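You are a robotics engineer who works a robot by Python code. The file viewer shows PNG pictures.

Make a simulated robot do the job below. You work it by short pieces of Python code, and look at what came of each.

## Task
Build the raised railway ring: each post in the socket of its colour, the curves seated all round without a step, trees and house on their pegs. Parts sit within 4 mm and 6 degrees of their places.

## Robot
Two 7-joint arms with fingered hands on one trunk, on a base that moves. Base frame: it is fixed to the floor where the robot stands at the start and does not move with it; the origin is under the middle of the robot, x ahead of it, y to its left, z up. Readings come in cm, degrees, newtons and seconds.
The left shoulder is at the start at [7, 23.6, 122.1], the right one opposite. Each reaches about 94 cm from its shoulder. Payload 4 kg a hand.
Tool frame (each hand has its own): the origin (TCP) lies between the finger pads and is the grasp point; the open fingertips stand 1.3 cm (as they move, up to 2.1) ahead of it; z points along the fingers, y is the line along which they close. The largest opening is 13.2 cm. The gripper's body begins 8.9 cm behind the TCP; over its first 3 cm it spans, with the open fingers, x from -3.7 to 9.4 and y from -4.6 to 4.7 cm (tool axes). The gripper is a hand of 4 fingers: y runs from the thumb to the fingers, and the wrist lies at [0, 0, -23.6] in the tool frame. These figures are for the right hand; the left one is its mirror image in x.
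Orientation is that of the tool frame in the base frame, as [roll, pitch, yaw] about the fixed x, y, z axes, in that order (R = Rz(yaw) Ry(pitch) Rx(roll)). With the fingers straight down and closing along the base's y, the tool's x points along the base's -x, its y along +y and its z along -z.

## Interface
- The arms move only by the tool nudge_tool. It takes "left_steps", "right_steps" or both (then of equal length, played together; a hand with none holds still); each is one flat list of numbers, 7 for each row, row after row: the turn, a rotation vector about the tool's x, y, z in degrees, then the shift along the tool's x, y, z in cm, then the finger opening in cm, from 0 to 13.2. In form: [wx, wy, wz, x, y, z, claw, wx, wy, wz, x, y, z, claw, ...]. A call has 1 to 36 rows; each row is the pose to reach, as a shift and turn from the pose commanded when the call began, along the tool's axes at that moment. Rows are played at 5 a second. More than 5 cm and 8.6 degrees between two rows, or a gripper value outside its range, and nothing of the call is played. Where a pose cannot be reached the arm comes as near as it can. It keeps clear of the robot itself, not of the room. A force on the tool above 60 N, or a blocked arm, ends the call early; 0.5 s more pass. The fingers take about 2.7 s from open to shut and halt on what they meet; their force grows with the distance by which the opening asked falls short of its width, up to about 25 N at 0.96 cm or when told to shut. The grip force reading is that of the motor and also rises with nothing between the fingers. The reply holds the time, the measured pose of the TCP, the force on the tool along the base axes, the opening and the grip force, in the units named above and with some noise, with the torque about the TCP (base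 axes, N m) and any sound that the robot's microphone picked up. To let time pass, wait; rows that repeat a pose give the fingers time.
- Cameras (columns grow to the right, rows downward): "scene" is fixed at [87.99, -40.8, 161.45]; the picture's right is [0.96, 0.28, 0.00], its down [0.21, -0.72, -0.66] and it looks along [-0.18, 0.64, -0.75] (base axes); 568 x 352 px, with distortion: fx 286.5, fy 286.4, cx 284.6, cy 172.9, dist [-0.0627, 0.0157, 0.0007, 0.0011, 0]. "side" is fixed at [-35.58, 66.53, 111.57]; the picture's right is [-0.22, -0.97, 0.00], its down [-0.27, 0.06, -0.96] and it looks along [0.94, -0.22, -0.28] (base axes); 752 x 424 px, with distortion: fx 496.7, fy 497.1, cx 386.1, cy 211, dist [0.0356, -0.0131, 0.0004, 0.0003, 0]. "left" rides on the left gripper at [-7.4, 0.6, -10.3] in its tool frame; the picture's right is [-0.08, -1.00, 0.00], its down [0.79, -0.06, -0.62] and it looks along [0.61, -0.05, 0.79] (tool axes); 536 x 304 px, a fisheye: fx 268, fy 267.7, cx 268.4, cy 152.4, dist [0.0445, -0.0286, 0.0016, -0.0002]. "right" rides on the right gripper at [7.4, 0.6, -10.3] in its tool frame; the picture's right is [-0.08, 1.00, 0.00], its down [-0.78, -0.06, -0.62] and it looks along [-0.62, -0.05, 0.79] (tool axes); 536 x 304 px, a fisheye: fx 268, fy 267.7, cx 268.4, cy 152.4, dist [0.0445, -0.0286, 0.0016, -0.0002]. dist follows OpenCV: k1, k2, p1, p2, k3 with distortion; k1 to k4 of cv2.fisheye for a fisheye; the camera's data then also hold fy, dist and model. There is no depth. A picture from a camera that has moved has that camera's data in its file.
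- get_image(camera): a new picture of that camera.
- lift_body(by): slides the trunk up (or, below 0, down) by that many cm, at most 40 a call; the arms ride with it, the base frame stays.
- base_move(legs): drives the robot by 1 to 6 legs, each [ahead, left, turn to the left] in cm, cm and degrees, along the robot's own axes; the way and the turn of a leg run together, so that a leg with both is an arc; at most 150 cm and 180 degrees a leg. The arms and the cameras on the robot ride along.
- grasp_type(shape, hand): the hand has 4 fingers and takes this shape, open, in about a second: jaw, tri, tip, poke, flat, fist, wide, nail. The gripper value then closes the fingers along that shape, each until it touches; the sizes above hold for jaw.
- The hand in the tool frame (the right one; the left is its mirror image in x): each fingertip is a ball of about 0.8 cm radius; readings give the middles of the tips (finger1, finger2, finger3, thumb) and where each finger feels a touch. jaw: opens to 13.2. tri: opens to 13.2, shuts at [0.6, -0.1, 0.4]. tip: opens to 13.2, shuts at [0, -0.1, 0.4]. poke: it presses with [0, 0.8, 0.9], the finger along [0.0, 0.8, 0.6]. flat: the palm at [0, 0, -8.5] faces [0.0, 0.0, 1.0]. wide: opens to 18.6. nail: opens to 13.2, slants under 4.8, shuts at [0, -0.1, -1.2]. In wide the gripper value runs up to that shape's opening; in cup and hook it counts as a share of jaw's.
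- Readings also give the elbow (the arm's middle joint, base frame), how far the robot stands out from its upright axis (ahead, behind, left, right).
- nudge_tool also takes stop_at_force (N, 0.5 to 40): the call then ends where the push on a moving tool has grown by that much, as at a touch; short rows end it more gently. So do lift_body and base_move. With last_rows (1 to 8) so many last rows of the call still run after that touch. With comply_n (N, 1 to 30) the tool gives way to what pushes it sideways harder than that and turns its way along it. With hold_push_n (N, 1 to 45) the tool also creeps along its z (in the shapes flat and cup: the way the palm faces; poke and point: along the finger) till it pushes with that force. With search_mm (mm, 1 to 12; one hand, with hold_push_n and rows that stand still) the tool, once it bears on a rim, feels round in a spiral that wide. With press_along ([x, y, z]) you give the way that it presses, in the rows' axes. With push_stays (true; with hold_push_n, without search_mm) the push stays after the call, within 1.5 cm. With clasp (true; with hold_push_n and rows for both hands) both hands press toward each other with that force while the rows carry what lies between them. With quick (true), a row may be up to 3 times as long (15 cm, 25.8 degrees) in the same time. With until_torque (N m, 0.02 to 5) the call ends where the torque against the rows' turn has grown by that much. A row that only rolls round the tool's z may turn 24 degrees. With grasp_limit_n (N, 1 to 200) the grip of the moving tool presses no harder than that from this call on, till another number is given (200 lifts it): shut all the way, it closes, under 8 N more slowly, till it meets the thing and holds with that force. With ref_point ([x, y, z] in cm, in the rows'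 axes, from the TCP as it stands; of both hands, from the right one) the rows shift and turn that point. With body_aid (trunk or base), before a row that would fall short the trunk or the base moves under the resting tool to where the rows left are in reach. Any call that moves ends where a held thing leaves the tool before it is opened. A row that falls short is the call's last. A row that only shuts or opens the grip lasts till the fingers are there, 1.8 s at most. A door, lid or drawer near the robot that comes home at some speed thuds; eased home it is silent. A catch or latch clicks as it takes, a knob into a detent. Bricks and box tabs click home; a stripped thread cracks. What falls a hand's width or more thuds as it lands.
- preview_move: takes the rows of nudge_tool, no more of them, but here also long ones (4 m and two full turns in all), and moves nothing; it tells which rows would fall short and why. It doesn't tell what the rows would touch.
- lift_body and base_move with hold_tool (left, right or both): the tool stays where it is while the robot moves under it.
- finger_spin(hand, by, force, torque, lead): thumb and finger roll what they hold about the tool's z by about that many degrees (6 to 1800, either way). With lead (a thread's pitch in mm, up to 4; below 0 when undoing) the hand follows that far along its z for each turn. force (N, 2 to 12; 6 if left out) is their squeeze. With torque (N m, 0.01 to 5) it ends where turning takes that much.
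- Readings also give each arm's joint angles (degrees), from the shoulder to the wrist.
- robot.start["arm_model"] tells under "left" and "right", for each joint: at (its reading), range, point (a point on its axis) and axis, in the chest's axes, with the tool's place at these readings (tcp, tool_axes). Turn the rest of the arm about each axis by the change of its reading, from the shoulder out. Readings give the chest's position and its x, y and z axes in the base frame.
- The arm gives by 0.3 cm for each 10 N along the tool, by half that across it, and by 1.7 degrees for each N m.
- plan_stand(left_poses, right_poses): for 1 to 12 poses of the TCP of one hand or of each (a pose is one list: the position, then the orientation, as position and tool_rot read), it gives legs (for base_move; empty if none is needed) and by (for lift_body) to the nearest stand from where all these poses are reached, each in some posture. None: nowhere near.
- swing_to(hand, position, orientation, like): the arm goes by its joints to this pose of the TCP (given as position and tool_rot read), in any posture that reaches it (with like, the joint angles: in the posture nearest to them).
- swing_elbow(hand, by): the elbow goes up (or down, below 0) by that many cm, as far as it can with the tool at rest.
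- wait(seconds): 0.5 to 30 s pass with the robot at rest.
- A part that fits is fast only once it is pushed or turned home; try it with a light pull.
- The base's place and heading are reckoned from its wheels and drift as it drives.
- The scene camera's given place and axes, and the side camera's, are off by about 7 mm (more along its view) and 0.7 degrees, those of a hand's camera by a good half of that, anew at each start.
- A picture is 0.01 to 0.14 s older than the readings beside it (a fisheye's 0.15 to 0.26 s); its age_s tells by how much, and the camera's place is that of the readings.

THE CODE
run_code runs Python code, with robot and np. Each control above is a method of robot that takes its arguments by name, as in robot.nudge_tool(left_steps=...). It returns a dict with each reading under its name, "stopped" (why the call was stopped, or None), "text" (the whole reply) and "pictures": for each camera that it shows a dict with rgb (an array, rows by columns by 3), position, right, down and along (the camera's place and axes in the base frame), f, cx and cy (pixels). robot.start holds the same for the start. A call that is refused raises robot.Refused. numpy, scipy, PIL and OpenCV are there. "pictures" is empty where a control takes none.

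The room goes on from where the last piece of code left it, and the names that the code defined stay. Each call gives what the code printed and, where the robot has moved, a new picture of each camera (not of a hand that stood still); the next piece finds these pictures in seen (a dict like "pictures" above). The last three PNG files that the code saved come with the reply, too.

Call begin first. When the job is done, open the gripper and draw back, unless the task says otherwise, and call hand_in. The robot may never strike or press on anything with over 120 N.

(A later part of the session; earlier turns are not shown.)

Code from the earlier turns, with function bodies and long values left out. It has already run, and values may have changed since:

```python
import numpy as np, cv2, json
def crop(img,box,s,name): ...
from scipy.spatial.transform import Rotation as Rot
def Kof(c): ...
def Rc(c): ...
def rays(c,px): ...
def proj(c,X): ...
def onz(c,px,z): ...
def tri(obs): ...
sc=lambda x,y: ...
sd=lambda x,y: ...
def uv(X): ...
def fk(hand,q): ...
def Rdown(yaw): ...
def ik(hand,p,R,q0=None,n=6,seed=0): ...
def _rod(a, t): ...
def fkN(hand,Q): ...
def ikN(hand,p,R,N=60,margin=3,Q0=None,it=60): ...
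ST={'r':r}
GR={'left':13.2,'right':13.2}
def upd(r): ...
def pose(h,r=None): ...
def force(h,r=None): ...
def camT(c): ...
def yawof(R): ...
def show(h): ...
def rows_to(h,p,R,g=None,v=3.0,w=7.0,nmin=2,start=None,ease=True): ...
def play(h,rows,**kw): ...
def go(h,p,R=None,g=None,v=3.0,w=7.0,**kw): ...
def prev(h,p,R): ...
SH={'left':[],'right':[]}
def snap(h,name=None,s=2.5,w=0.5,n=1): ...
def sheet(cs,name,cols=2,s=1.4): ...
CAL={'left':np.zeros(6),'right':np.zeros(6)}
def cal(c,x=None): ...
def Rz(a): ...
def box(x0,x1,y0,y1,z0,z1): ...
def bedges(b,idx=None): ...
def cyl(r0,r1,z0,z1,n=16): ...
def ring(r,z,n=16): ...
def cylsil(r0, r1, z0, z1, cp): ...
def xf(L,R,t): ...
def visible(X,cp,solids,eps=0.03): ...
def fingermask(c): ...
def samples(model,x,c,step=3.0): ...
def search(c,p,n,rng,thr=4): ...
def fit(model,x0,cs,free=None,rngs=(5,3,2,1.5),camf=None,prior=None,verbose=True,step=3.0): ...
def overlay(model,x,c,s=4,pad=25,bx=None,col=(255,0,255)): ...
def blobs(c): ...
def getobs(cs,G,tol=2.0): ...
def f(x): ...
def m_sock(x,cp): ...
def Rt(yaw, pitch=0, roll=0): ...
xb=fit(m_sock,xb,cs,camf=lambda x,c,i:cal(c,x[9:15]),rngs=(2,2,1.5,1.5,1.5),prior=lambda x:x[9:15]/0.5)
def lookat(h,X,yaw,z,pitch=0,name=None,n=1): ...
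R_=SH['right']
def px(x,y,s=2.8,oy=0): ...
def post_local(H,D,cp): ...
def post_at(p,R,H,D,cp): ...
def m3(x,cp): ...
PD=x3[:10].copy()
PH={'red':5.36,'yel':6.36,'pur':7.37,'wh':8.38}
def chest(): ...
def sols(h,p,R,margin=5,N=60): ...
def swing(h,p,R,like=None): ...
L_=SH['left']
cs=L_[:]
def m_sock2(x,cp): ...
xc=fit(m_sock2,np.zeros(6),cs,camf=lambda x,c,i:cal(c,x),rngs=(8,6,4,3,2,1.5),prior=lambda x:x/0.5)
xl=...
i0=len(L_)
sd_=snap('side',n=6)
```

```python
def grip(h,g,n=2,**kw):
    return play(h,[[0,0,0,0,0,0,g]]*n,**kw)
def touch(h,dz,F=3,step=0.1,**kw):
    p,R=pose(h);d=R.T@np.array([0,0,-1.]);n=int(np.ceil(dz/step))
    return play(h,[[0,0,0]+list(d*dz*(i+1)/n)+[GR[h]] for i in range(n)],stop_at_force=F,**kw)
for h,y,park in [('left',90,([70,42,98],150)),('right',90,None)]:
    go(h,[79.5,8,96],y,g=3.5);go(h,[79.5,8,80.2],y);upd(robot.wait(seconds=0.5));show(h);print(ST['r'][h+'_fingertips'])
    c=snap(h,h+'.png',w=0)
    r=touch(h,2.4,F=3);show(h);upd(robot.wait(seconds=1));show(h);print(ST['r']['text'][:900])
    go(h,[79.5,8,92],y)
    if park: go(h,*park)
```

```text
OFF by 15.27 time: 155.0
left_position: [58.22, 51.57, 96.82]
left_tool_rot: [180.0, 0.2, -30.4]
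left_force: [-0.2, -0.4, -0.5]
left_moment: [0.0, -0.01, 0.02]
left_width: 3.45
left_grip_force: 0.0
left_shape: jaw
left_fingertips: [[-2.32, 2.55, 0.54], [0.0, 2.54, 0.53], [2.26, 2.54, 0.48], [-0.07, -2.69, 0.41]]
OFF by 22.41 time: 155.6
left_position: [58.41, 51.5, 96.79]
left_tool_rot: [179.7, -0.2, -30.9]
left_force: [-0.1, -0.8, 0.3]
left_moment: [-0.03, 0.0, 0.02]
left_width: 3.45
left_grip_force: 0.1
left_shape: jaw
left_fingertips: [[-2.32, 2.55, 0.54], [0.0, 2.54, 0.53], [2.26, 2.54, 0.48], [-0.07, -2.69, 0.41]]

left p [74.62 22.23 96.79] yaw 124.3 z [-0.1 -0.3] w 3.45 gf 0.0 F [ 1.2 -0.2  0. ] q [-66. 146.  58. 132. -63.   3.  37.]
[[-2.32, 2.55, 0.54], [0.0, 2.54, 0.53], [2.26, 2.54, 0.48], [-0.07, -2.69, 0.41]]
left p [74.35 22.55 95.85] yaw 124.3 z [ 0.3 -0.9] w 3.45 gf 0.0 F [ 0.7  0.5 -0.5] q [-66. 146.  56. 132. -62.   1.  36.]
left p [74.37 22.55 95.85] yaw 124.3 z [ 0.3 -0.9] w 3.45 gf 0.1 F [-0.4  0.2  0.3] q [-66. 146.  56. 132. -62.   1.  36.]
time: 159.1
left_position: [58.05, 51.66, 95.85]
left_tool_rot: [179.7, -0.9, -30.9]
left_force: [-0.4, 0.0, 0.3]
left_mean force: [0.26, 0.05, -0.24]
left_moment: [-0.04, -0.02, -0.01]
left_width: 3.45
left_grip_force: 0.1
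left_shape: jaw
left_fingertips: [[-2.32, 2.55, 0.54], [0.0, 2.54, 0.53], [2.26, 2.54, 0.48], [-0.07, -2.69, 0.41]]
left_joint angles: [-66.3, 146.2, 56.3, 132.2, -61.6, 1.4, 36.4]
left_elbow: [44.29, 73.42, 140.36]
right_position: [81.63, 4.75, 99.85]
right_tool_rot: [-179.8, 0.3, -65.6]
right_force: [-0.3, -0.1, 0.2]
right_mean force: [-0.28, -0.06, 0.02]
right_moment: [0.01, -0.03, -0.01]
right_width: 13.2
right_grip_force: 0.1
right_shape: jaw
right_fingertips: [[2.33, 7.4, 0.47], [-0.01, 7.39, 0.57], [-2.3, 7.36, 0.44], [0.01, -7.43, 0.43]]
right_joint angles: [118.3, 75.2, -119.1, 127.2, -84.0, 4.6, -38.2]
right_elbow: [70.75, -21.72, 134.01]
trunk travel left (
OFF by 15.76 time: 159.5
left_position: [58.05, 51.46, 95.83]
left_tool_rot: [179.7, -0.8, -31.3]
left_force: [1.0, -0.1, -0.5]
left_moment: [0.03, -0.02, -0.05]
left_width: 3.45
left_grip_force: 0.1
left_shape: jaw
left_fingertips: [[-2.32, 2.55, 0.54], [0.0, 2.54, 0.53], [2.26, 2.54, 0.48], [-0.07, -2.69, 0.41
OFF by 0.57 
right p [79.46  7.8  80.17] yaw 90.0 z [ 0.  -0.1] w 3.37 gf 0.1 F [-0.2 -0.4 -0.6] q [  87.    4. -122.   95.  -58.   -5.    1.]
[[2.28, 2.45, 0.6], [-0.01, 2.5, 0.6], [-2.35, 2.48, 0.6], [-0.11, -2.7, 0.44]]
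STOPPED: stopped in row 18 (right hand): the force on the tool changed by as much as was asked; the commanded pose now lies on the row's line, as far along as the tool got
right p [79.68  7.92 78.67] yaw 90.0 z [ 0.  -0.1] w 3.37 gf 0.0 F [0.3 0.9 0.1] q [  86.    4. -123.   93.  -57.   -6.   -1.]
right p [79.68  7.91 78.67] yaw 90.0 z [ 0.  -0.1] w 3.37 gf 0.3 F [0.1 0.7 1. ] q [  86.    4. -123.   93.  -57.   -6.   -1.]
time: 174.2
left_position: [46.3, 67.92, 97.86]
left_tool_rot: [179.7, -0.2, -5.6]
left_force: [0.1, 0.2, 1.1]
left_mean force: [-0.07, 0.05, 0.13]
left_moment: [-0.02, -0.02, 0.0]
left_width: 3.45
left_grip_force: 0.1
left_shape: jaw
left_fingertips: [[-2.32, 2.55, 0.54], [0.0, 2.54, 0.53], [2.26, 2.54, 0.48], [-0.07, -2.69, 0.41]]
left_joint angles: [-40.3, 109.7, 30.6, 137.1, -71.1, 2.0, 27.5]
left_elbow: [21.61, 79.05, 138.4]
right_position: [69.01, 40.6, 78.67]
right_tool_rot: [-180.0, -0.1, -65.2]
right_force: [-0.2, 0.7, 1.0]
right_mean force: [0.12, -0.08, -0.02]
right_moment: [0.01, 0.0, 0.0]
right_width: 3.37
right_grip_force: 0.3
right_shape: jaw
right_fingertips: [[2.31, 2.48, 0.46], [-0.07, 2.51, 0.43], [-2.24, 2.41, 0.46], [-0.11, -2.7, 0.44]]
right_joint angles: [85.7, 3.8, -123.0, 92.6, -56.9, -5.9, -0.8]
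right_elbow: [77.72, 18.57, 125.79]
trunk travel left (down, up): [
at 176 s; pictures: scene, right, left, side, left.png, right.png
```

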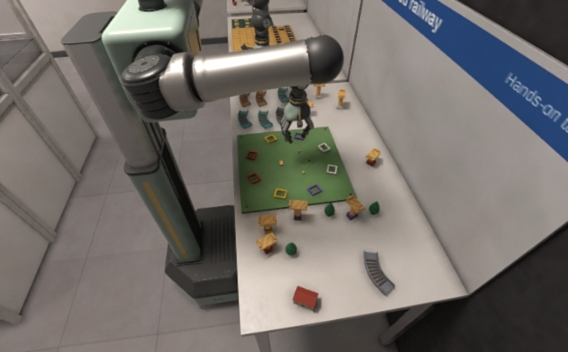

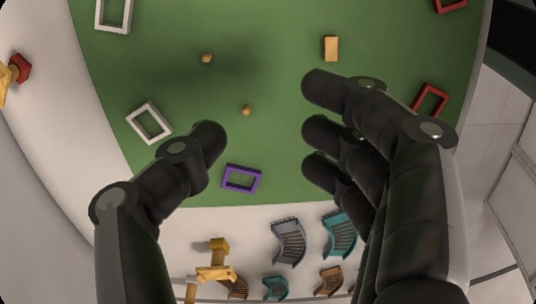

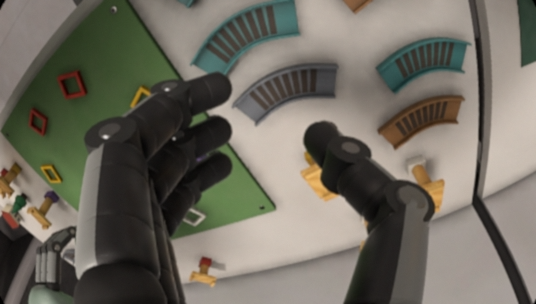

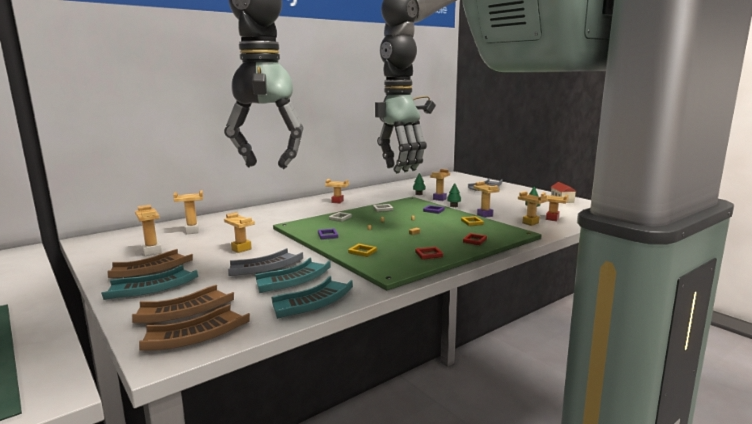

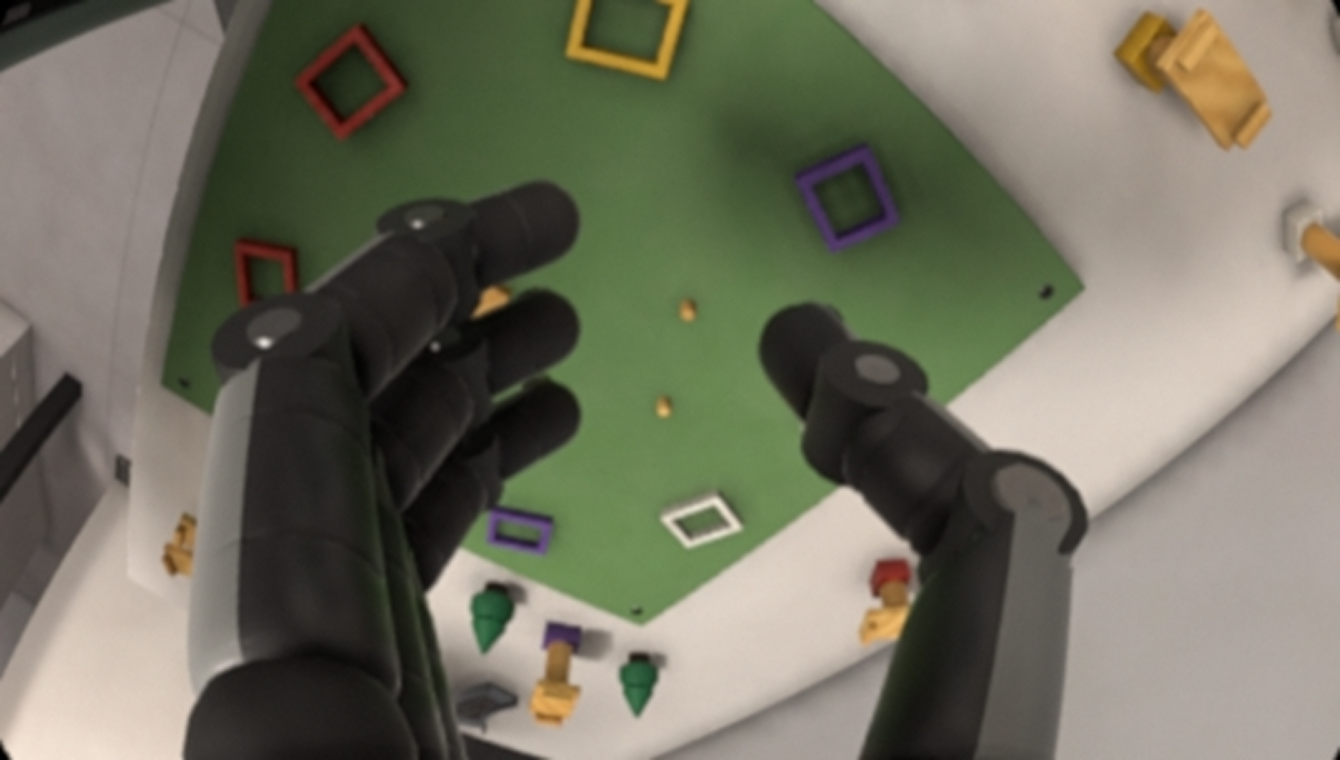

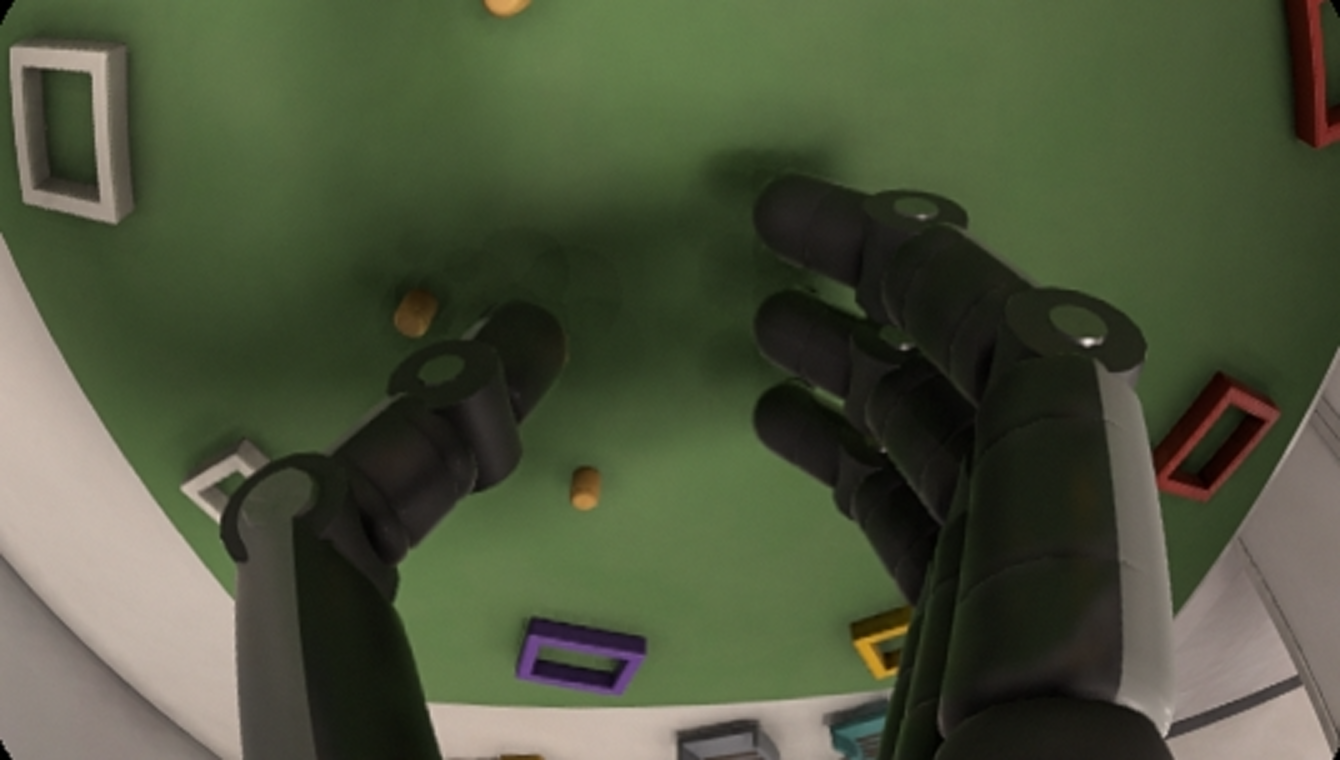

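```python
class Halt(Exception): pass
def go(h,p,R=None,g=None,v=3.0,w=7.0,check=True,**kw):
    if R is None: R=pose(h)[1]
    if np.isscalar(R): R=Rdown(R)
    p=np.array(p,float);rows=rows_to(h,p,R,g,v,w)
    if len(rows)>36:
        p0,R0=pose(h);Rm=R0@Rot.from_rotvec(0.5*Rot.from_matrix(R0.T@R).as_rotvec()).as_matrix()
        go(h,(p0+p)/2,Rm,g,v,w,check,**kw);return go(h,p,R,g,v,w,check,**kw)
    if check:
        t=robot.preview_move(**{h+'_steps':[float(x) for row in rows for x in row]})['text']
        if not t.startswith('every'): show(h);raise Halt(t[:500])
    r=play(h,rows,**kw);e=np.linalg.norm(pose(h)[0]-p)
    if not kw and (r['stopped'] or e>0.9): show(h);raise Halt('off by %.2f'%e)
    return r
go('right',[76,-26,98],90)
Q=sols('left',[74,30,100],150);print(Q.round()[np.argsort(Q[:,0])][-14:])
swing('left',[74,30,100],150,like=[120,40,-125,130,-70,5,50])
h='left';go(h,[79.5,8,92],90);go(h,[79.5,8,80.2],90);upd(robot.wait(seconds=0.5));show(h);print(ST['r'][h+'_fingertips'])
r=touch(h,2.4,F=3);upd(robot.wait(seconds=1));show(h);print(ST['r'][h+'_fingertips'])
go(h,[79.5,8,92],90);go(h,[74,28,98],130);show(h)
```

```text
[[ -45.  142.   34.  136.  -50.    9.   53.]
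 [ -45.  142.   34.  136.  -50.    9.   53.]
 [ -45.  142.   34.  136.  -50.    9.   53.]
 [ 108.   53. -109.  135.  -79.    4.   49.]
 [ 108.   53. -109.  135.  -79.    4.   49.]
 [ 108.   53. -109.  135.  -79.    4.   49.]
 [ 110.   52. -112.  135.  -77.    5.   50.]
 [ 112.   52. -115.  135.  -75.    5.   50.]
 [ 114.   51. -117.  135.  -74.    5.   50.]
 [ 114.   51. -117.  135.  -74.    5.   50.]
 [ 119.   49. -123.  135.  -69.    6.   50.]
 [ 130.   43. -138.  136.  -57.    8.   52.]
 [ 132.   41. -142.  136.  -54.    8.   52.]
 [ 133.   41. -142.  136.  -54.    8.   52.]]
left p [ 73.96  30.03 100.  ] yaw 149.6 z [-0.3 -0.1] w 3.45 gf 0.0 F [ 0.6  0.6 -0.4] q [ 119.   49. -123.  136.  -70.    6.   51.]
left p [79.44  8.05 80.35] yaw 90.2 z [ 0.  -0.1] w 3.45 gf 0.1 F [ 0.8  0.2 -0.2] q [  91.    4. -126.   98.  -54.   -4.    1.]
[[-2.32, 2.55, 0.54], [0.0, 2.54, 0.53], [2.26, 2.54, 0.48], [-0.07, -2.69, 0.41]]
STOPPED: stopped in row 20 (left hand): the force on the tool changed by as much as was asked; the commanded pose now lies on the row's line, as far along as the tool got
left p [79.73  8.1  78.59] yaw 90.2 z [ 0.  -0.1] w 3.45 gf 0.0 F [-0.1  0.  -1. ] q [  89.    4. -127.   95.  -53.   -4.   -1.]
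[[-2.32, 2.55, 0.54], [0.0, 2.54, 0.53], [2.26, 2.54, 0.48], [-0.07, -2.69, 0.41]]
left p [74.32 27.87 97.86] yaw 129.9 z [ 0.3 -0.2] w 3.45 gf 0.1 F [-0.1 -0.5 -0.6] q [ 114.   46. -120.  134.  -69.    3.   34.]
at 202 s; pictures: scene, right, left, side
```

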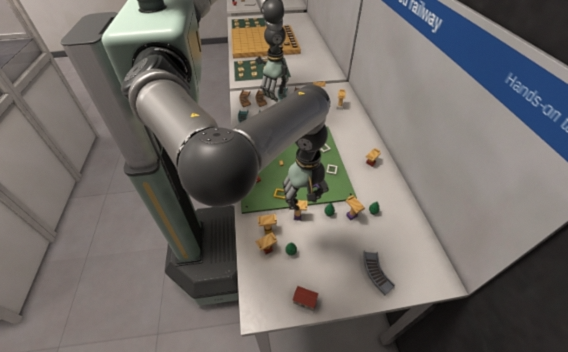

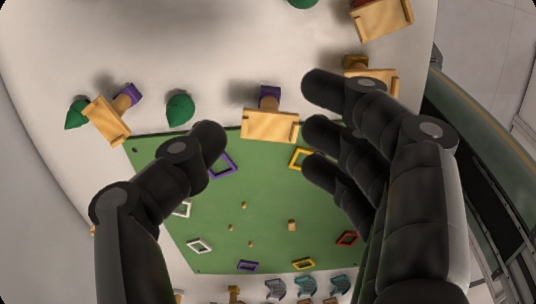

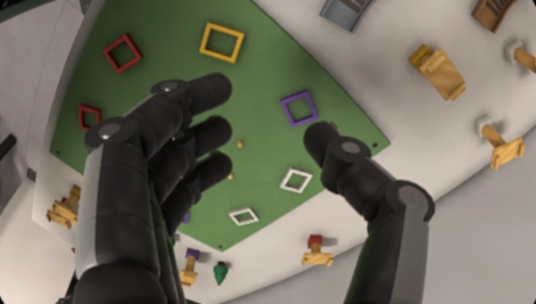

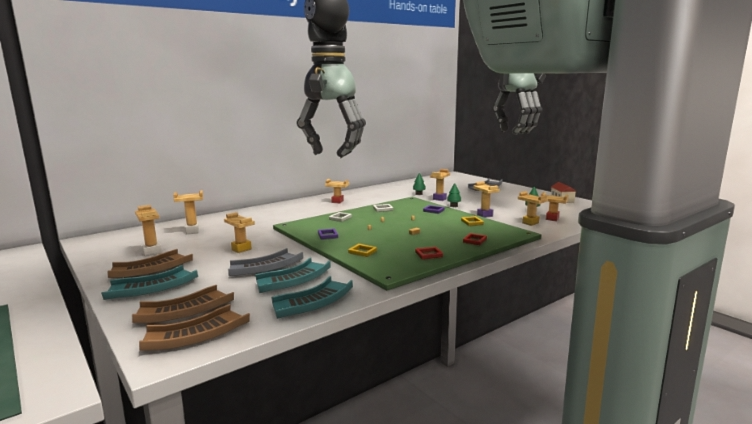

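```python
ZB=77.3;ZT=76.1
XB={}
for h,n,x0 in [('right',16,xb),('left',14,xl)]:
    x=x0.copy();dz=ZB-x[2];x[2]=ZB;x[9:12]+=dz*np.array([0,0.62,-0.79])
    x=fit(m_sock,x,SH[h][:n],free=[0,1,3,9,10,11,12,13,14],camf=lambda x,c,i:cal(c,x[9:15]),rngs=(2,1.5,1.5));print(h,x);CAL[h]=x[9:15].copy();XB[h]=x
h='right';go(h,[74,-8,92],70)
def step(h,d,n=3,hold=0):
    p,R=pose(h);dd=R.T@np.array(d,float)
    return play(h,[[0,0,0]+list(dd*(i+1)/n)+[GR[h]] for i in range(n)]+[[0,0,0]+list(dd)+[GR[h]]]*hold)
cmd=np.zeros(3);p0=pose(h)[0]
for d in [(0,0,0),(0,0,-1),(0,0,-1),(0,0,-1),(0.1,0,0),(0.1,0,0),(0.1,0,0),(-0.1,0,0),(-0.1,0,0),(-0.1,0,0),(0,0.1,0),(0,0.1,0),(0,-0.1,0),(0,-0.1,0),(0,0,3),(0,0,-3)]:
    step(h,d);cmd+=d;a=pose(h)[0]-p0-cmd;upd(robot.wait(seconds=0.6));print(d,a,pose(h)[0]-p0-cmd,ST['r']['chest position'],ST['r']['robot x, y, heading'])
```

```text
n 6509 med 0.44 inl 0.70
right [77.68  8.08 77.3   0.95 16.94  3.75  4.33  0.52  0.7   0.21 -0.02  0.57 -0.21  0.25 -0.33]
n 5495 med 0.47 inl 0.69
left [77.62  7.97 77.3   0.66 16.94  3.75  4.33  0.52  0.7   0.03 -0.14  0.01 -0.44 -0.17  0.17]
(0, 0, 0) [-0.   -0.05  0.01] [ 0.1  -0.18  0.05] [30.51, 21.49, 129.95] [29.92, 21.42, 25.6]
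(0, 0, -1) [0.08 0.02 0.16] [0.07 0.02 0.16] [30.51, 21.5, 129.95] [29.92, 21.42, 25.6]
(0, 0, -1) [-0.05 -0.01  0.26] [-0.02 -0.08  0.08] [30.51, 21.5, 129.95] [29.92, 21.42, 25.6]
(0, 0, -1) [-0.09  0.07  0.2 ] [-0.07  0.08  0.21] [30.51, 21.5, 129.95] [29.92, 21.42, 25.6]
(0.1, 0, 0) [-0.06 -0.04  0.25] [-0.05 -0.03  0.28] [30.41, 21.42, 130.56] [29.92, 21.42, 25.6]
(0.1, 0, 0) [-0.12 -0.2   0.21] [-0.14 -0.19  0.21] [30.41, 21.42, 130.56] [29.92, 21.42, 25.6]
(0.1, 0, 0) [0.01 0.   0.3 ] [-0.01  0.01  0.3 ] [30.41, 21.42, 130.56] [29.92, 21.42, 25.6]
(-0.1, 0, 0) [-0.01 -0.13  0.24] [ 0.   -0.14  0.25] [30.41, 21.42, 130.56] [29.92, 21.42, 25.6]
(-0.1, 0, 0) [0.11 0.02 0.32] [0.11 0.02 0.33] [30.41, 21.42, 130.56] [29.92, 21.42, 25.6]
(-0.1, 0, 0) [0.11 0.05 0.28] [0.1  0.04 0.28] [30.41, 21.42, 130.56] [29.92, 21.42, 25.6]
(0, 0.1, 0) [ 0.1  -0.07  0.16] [ 0.1  -0.03  0.2 ] [30.41, 21.42, 130.56] [29.92, 21.42, 25.6]
(0, 0.1, 0) [0.13 0.17 0.23] [0.12 0.16 0.22] [30.41, 21.42, 130.56] [29.92, 21.42, 25.6]
(0, -0.1, 0) [0.03 0.07 0.2 ] [0.05 0.05 0.07] [30.41, 21.42, 130.56] [29.92, 21.42, 25.6]
(0, -0.1, 0) [0.14 0.04 0.21] [0.14 0.04 0.22] [30.41, 21.42, 130.56] [29.92, 21.42, 25.6]
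(0, 0, 3) [0.03 0.01 0.28] [0.04 0.01 0.26] [30.41, 21.41, 130.56] [29.92, 21.42, 25.6]
(0, 0, -3) [0.01 0.1  0.23] [0.01 0.09 0.26] [30.41, 21.42, 130.56] [29.92, 21.42, 25.6]
at 227 s; pictures: scene, right, side
```

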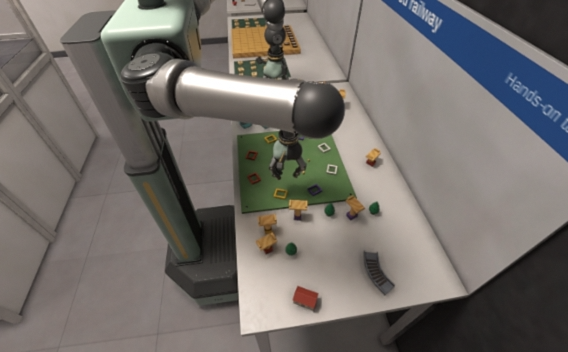

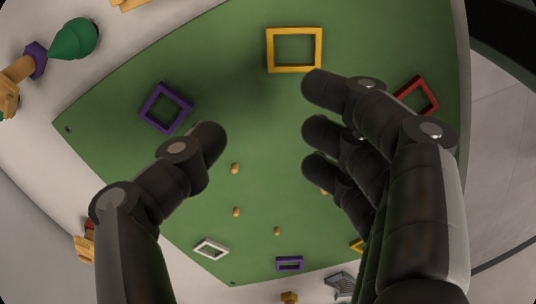

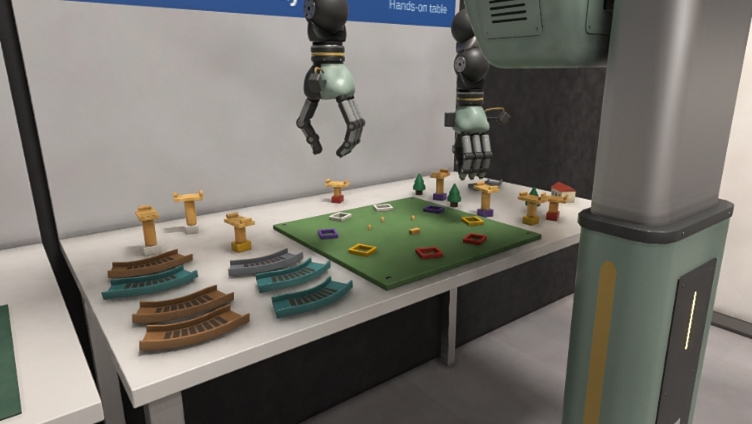

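```python
def m_post(col):
    def m(x,cp): # u,v,z,yaw,tiltx,tilty (about the post's own axes)
        R=Rz(x[3])@Rot.from_rotvec([x[4],x[5],0],degrees=True).as_matrix()
        top=np.array([x[0],x[1],x[2]+PH[col]])   # parametrised at the cap's top
        return post_at(top-R@[0,0,PH[col]],R,PH[col],PD,cp)
    return m
def near(a,ref,m=180): return (a-ref+m/2)%m-m/2+ref
def settle(h,p,R,tol=0.08,n=4):
    if np.isscalar(R): R=Rdown(R)
    for i in range(n):
        q,B=pose(h);e=np.array(p)-q;a=np.linalg.norm(Rot.from_matrix(B.T@R).as_rotvec(degrees=True))
        if np.linalg.norm(e[:2])<tol and abs(e[2])<1.5*tol and a<0.6: break
        go(h,q+0.8*e,R,check=False)
def findpost(h,col,x0,cs,name='a.png',rngs=(10,6,4,2,1.5),free=(0,1,2,3)):
    x=fit(m_post(col),x0,cs,free=list(free),rngs=rngs,prior=lambda x:np.array([(x[2]-x0[2])/0.1]));print(col,x)
    if name: sheet([overlay(m_post(col),x,c,s=4,pad=30) for c in cs],name,len(cs),1)
    return x
h='right';col='pur';xp=np.array([76.18,-17.64,ZT,168.8,0,0])
go(h,[76.18,-17.64,92],168.8,g=6.0);go(h,[76.18,-17.64,87],168.8);c=snap(h)
xp=findpost(h,col,xp,[c]);show(h);print(ST['r'][h+'_fingertips'])
```

```text
n 40 med 0.05 inl 0.95
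pur [ 77.   -17.5   76.13 180.8    0.     0.  ]
right p [ 76.1  -17.71  86.96] yaw 168.6 z [-0.2 -0.5] w 5.83 gf 0.0 F [-0.4 -0.  -0.5] q [  96.   50. -123.  123.  -64.  -12.  -99.]
[[2.3, 3.75, 0.51], [-0.02, 3.68, 0.56], [-2.29, 3.67, 0.49], [0.04, -3.91, 0.42]]
at 234 s; pictures: scene, right, side, a.png
```

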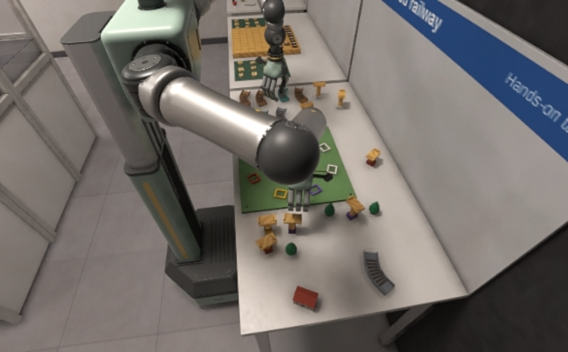

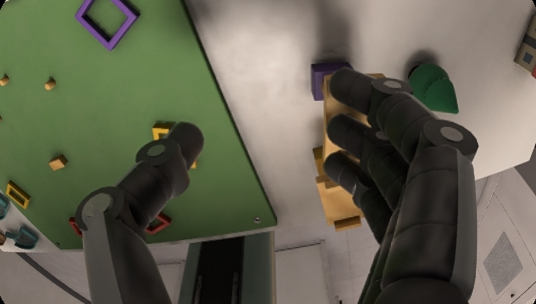

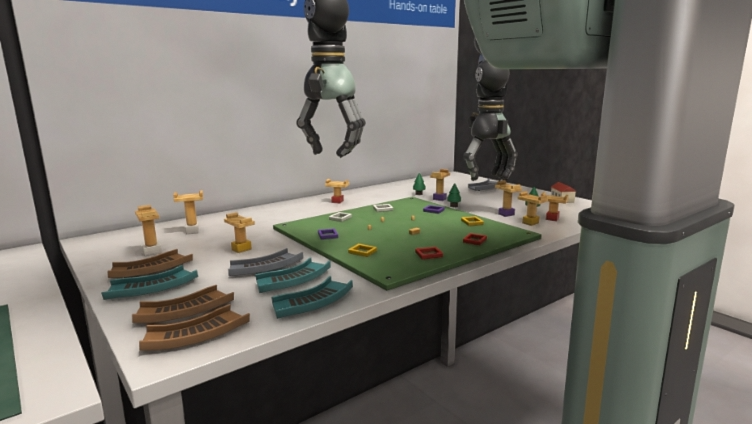

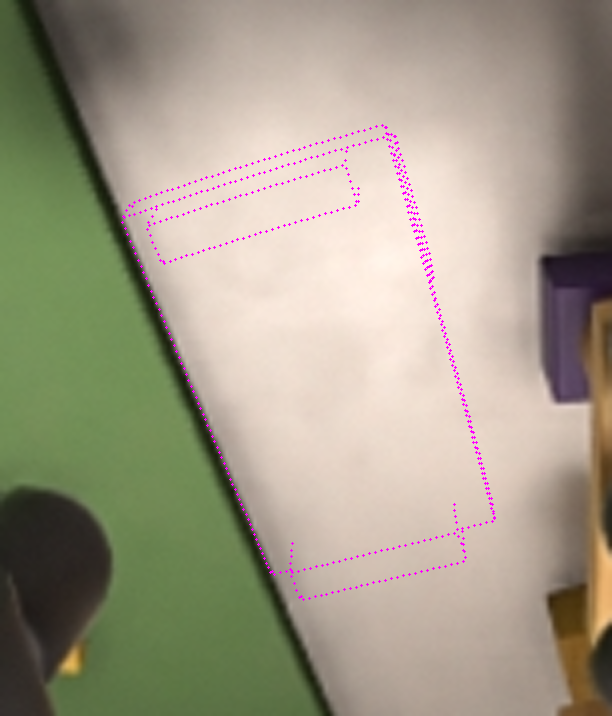

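```python
print(ST['r']['text'][-600:])
go(h,[76.18,-17.64,91],168.8)
go(h,[78,-22,90],168.8,g=9);c=snap(h,'a.png')
crop(snap('scene')['rgb'],(220,170,420,330),5,'b.png')
```

```text
-0.4, -0.2, -0.5]
right_mean force: [0.23, 0.02, 0.27]
right_moment: [0.02, 0.0, 0.0]
right_width: 5.83
right_grip_force: 0.0
right_shape: jaw
right_fingertips: [[2.3, 3.75, 0.51], [-0.02, 3.68, 0.56], [-2.29, 3.67, 0.49], [0.04, -3.91, 0.42]]
right_joint angles: [95.9, 50.5, -123.1, 123.2, -64.1, -12.0, -98.8]
right_elbow: [79.03, -9.03, 131.16]
trunk travel left (down, up): [-78.6, 15.4]
robot x, y, heading: [29.92, 21.42, 25.6]
stands out: [49.3, 28.8, 54.2, 56.6]
chest position: [30.46, 21.52, 130.44]
chest axes: [[0.9007, 0.4344, -0.0032], [-0.4344, 0.9007, 0.0002], [0.0029, 0.0012, 1.0]]
at 237 s; pictures: scene, right, side, a.png, b.png
```

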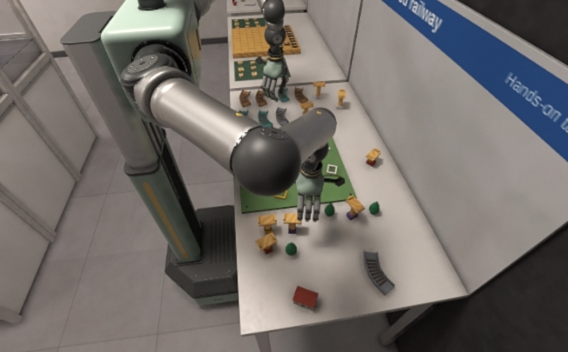

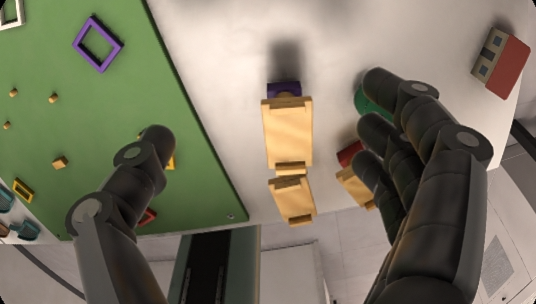

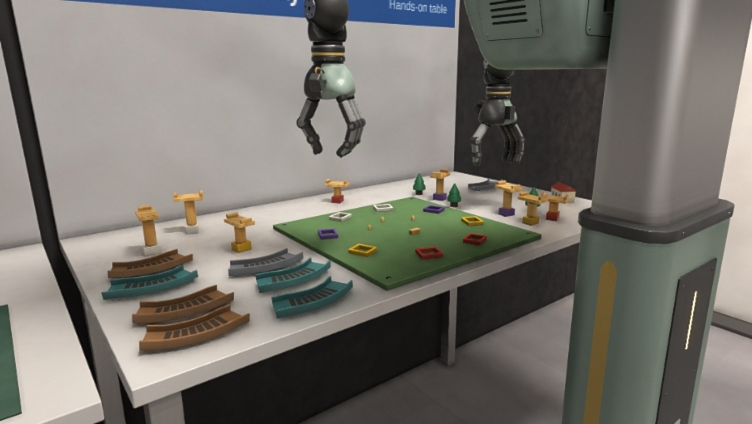

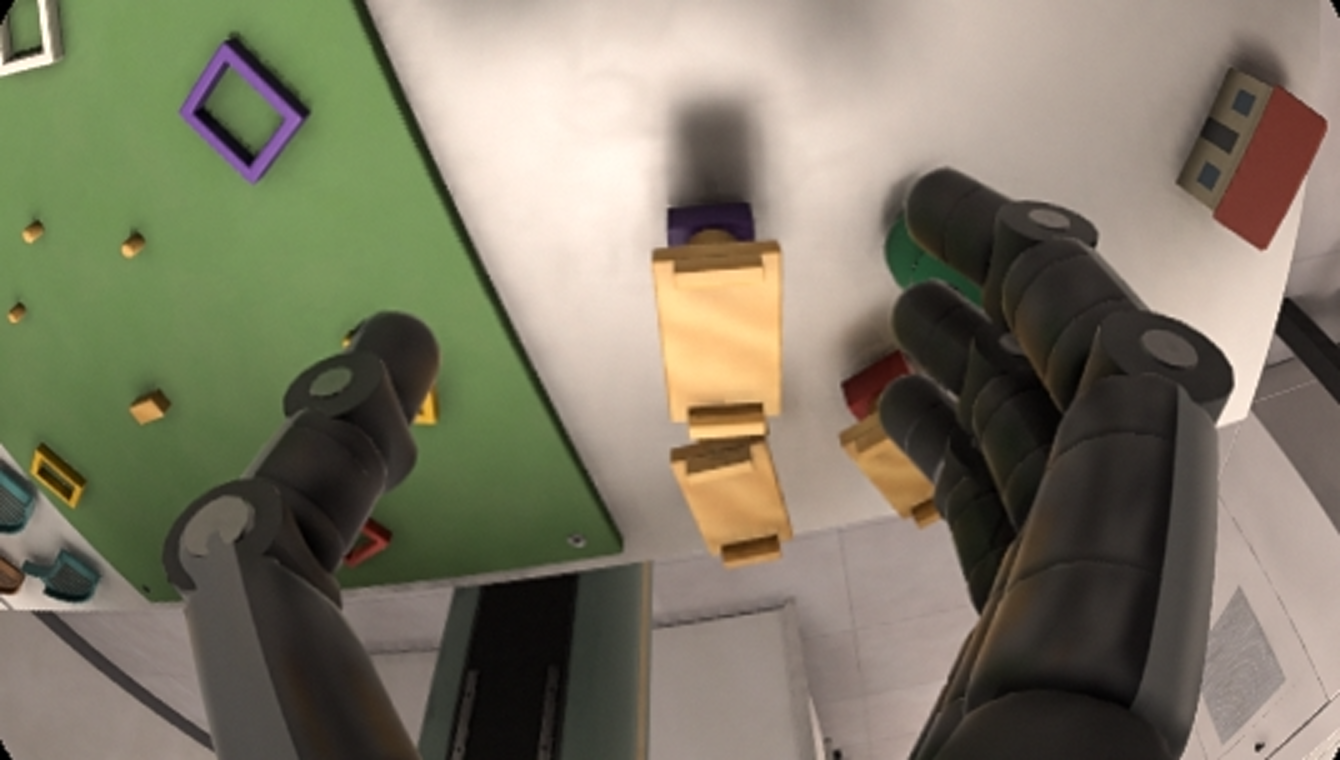

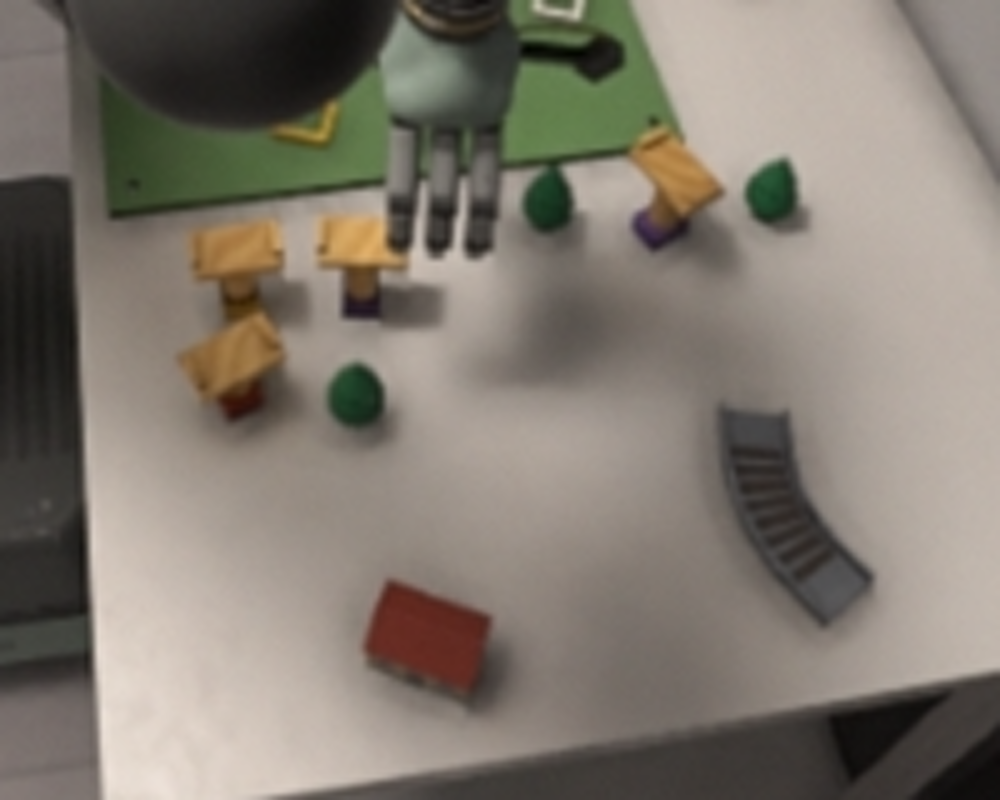

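```python
X=onz(cal(c),[px(655,262,2.5),px(779,255,2.5),px(672,421,2.5),px(780,413,2.5)],ZT+PH['pur']);print(X,X.mean(0))
xp=findpost(h,col,np.r_[X.mean(0)[:2],ZT,168.8,0,0],[c],None)
go(h,[xp[0],xp[1],87],xp[3],g=5.6);c=snap(h);xp=findpost(h,col,xp,[c])
```

```text
[[ 76.58 -21.44  83.47]
 [ 75.95 -24.77  83.47]
 [ 70.86 -20.4   83.47]
 [ 70.3  -23.86  83.47]] [ 73.42 -22.62  83.47]
n 161 med 0.29 inl 0.86
pur [ 73.56 -22.6   76.28 170.18   0.     0.  ]
n 210 med 0.25 inl 0.91
pur [ 73.54 -22.69  76.24 169.69   0.     0.  ]
at 238 s; pictures: scene, right, side, a.png
```

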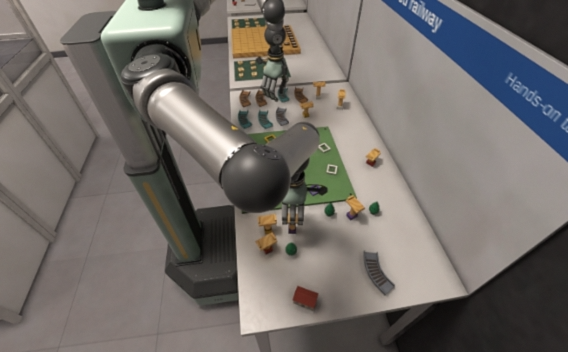

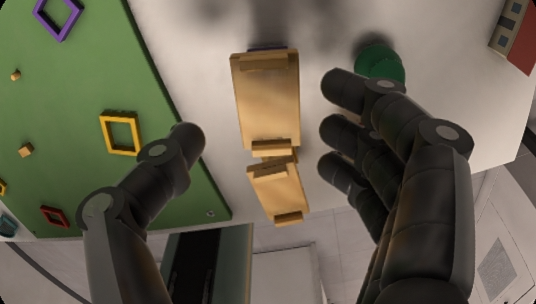

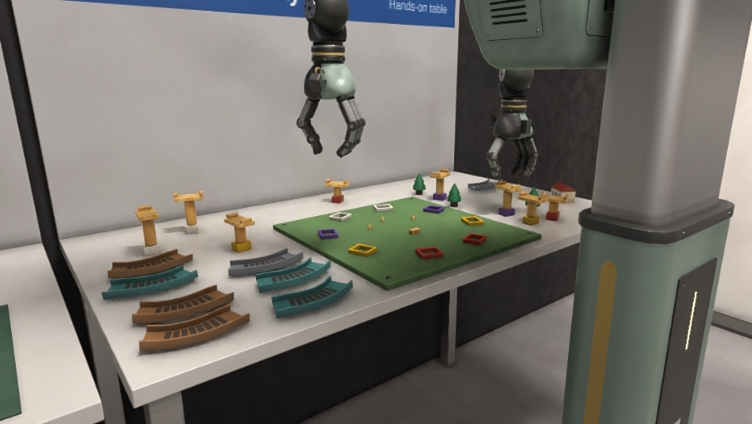

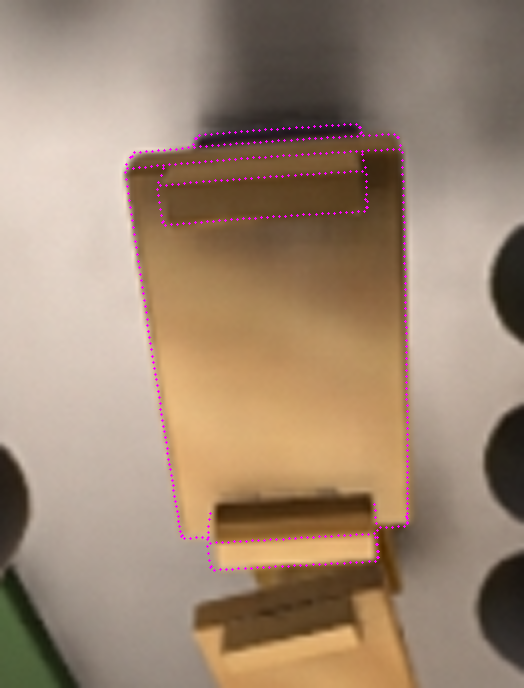

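```python
def post_grasp_pose(xp,col):
    R=Rdown(xp[3]);return np.array([xp[0],xp[1],ZT+PH[col]+0.15])+R@[0,0.1,0],R
p,R=post_grasp_pose(xp,col);go(h,p,R,v=1.5);settle(h,p,R);c=snap(h);show(h)
# refine dims with a free pose per picture
ids=[R_[16],R_[17],R_[18],R_[-3],R_[-2],R_[-1]]
x0=[np.array([76.18,-17.64,ZT,168.8,0,0])]*3+[xp]*3
XS=[findpost(h,col,a,[b],None,rngs=(4,3,2,1.5)) for a,b in zip(x0,ids)]
def camrel(x,c,i):
    d=dict(cal(c));q=x[11+4*i:15+4*i];M=Rz(-q[3]);d['position']=M@(d['position']-q[:3])
    for k in ['right','down','along']: d[k]=M@d[k]
    return d
xx=fit(lambda x,cp:post_local(x[10],x[:10],cp),np.r_[PD,7.37,np.concatenate([a[:4] for a in XS])],ids,camf=camrel,rngs=(2,1.5,1.5),prior=lambda x:(x[13::4]-ZT)/0.03);print(xx[:11],xx[11:].reshape(-1,4))
```

```text
right p [ 73.58 -22.78  83.59] yaw 169.6 z [ 0.5 -0.3] w 5.57 gf 0.1 F [ 0.2 -1.1  0.3] q [  92.   60. -126.  123.  -60.  -18. -110.]
n 178 med 0.29 inl 0.87
pur [ 76.16 -17.74  76.24 168.8    0.     0.  ]
n 169 med 0.23 inl 0.86
pur [ 76.24 -17.65  76.1  168.65   0.     0.  ]
n 216 med 0.30 inl 0.84
pur [ 76.13 -17.72  76.3  169.09   0.     0.  ]
n 161 med 0.29 inl 0.86
pur [ 73.56 -22.59  76.28 170.18   0.     0.  ]
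n 210 med 0.25 inl 0.91
pur [ 73.53 -22.69  76.23 169.7    0.     0.  ]
n 276 med 0.26 inl 0.82
pur [ 73.59 -22.66  76.24 169.73   0.     0.  ]
n 1191 med 0.24 inl 0.93
[2.56 3.1  1.81 1.09 5.93 3.54 0.72 2.39 0.51 0.82 7.37] [[ 76.18 -17.59  76.09 168.98]
 [ 76.21 -17.67  76.08 168.58]
 [ 76.07 -17.65  76.11 168.45]
 [ 73.44 -22.58  76.11 170.21]
 [ 73.46 -22.67  76.09 169.88]
 [ 73.51 -22.64  76.14 169.98]]
at 240 s; pictures: scene, right, side
```

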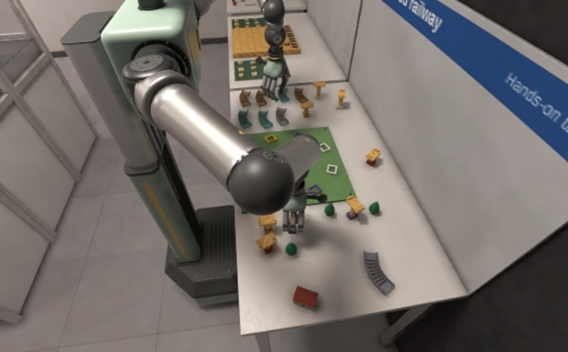

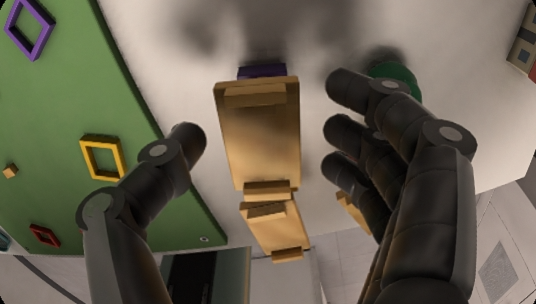

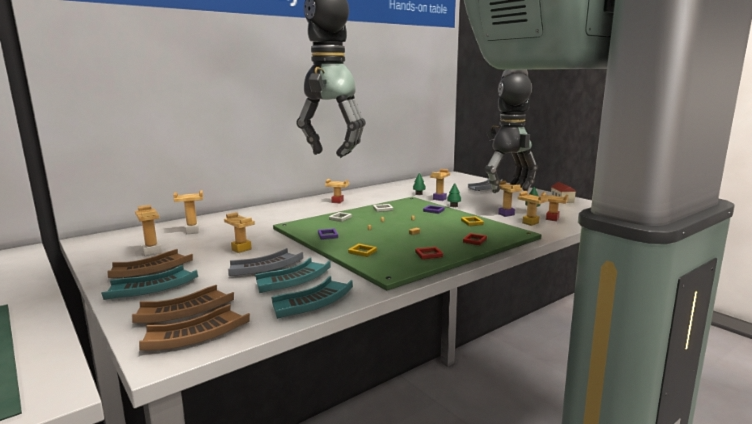

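```python
PD=np.array([2.52,3.1,1.8,1.08,5.9,3.5,0.7,2.4,0.5,0.8])
def tips_img(h,c,s=3):
    cc=cal(c);p,R=c['tool'];im=cv2.resize(c['rgb'],None,fx=s,fy=s,interpolation=cv2.INTER_CUBIC)
    for t in ST['r'][h+'_fingertips']:
        X=p+R@np.array(t);d=X-cc['position'];d/=np.linalg.norm(d);a=np.cross(d,[0,0,1]);a/=np.linalg.norm(a);b=np.cross(d,a)
        for q in proj(cc,[X+0.8*(a*np.cos(w)+b*np.sin(w)) for w in np.linspace(0,6.28,40)]): cv2.circle(im,(int((q[0]+.5)*s),int((q[1]+.5)*s)),1,(0,255,255),-1)
    return im
im0=tips_img(h,c)
grip(h,4.2,2);r=grip(h,0,6,grasp_limit_n=12);print(r['text'][r['text'].find('right_position'):])
c=snap(h);show(h)
sheet([im0,tips_img(h,c)],'a.png',1,1)
xq=findpost(h,col,xp,[c],'b.png',rngs=(5,3,2,1.5),free=range(6))
```

```text
right_position: [76.35, 10.18, 83.58]
right_tool_rot: [179.8, -0.4, 14.4]
right_force: [0.0, 0.3, -0.5]
right_mean force: [0.06, 0.03, 0.05]
right_moment: [0.0, 0.01, -0.02]
right_width: 3.27
right_grip_force: 12.0
right_shape: jaw
right_fingertips: [[2.28, 2.45, 0.49], [-0.09, 2.48, 0.43], [-2.29, 2.4, 0.54], [-0.01, -2.5, 0.36]]
right_touch: [[2.26, 1.73, 0.49], [-0.03, 1.72, 0.51], [-2.34, 1.8, 0.53], [-0.01, -1.82, 0.3]]
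right_joint angles: [92.2, 60.0, -126.3, 123.2, -59.5, -17.6, -110.4]
right_elbow: [77.11, -14.3, 129.35]
right joints allow a turn about the tool's z of: [280.0, -60.0]
trunk travel left (down, up): [-78.6, 15.4]
robot x, y, heading: [29.92, 21.42, 25.7]
stands out: [46.7, 28.8, 54.2, 60.4]
chest position: [30.54, 21.5, 130.4]
chest axes: [[0.9007, 0.4344, -0.003], [-0.4344, 0.9007, 0.0004], [0.0029, 0.001, 1.0]]
right p [ 73.58 -22.78  83.58] yaw 169.6 z [ 0.4 -0.3] w 3.27 gf 12.5 F [0.3 0.2 0.1] q [  92.   60. -126.  123.  -60.  -18. -110.]
n 236 med 0.29 inl 0.89
pur [ 73.54 -22.75  76.24 169.99  -1.04   0.09]
at 244 s; pictures: scene, right, side, a.png, b.png
```

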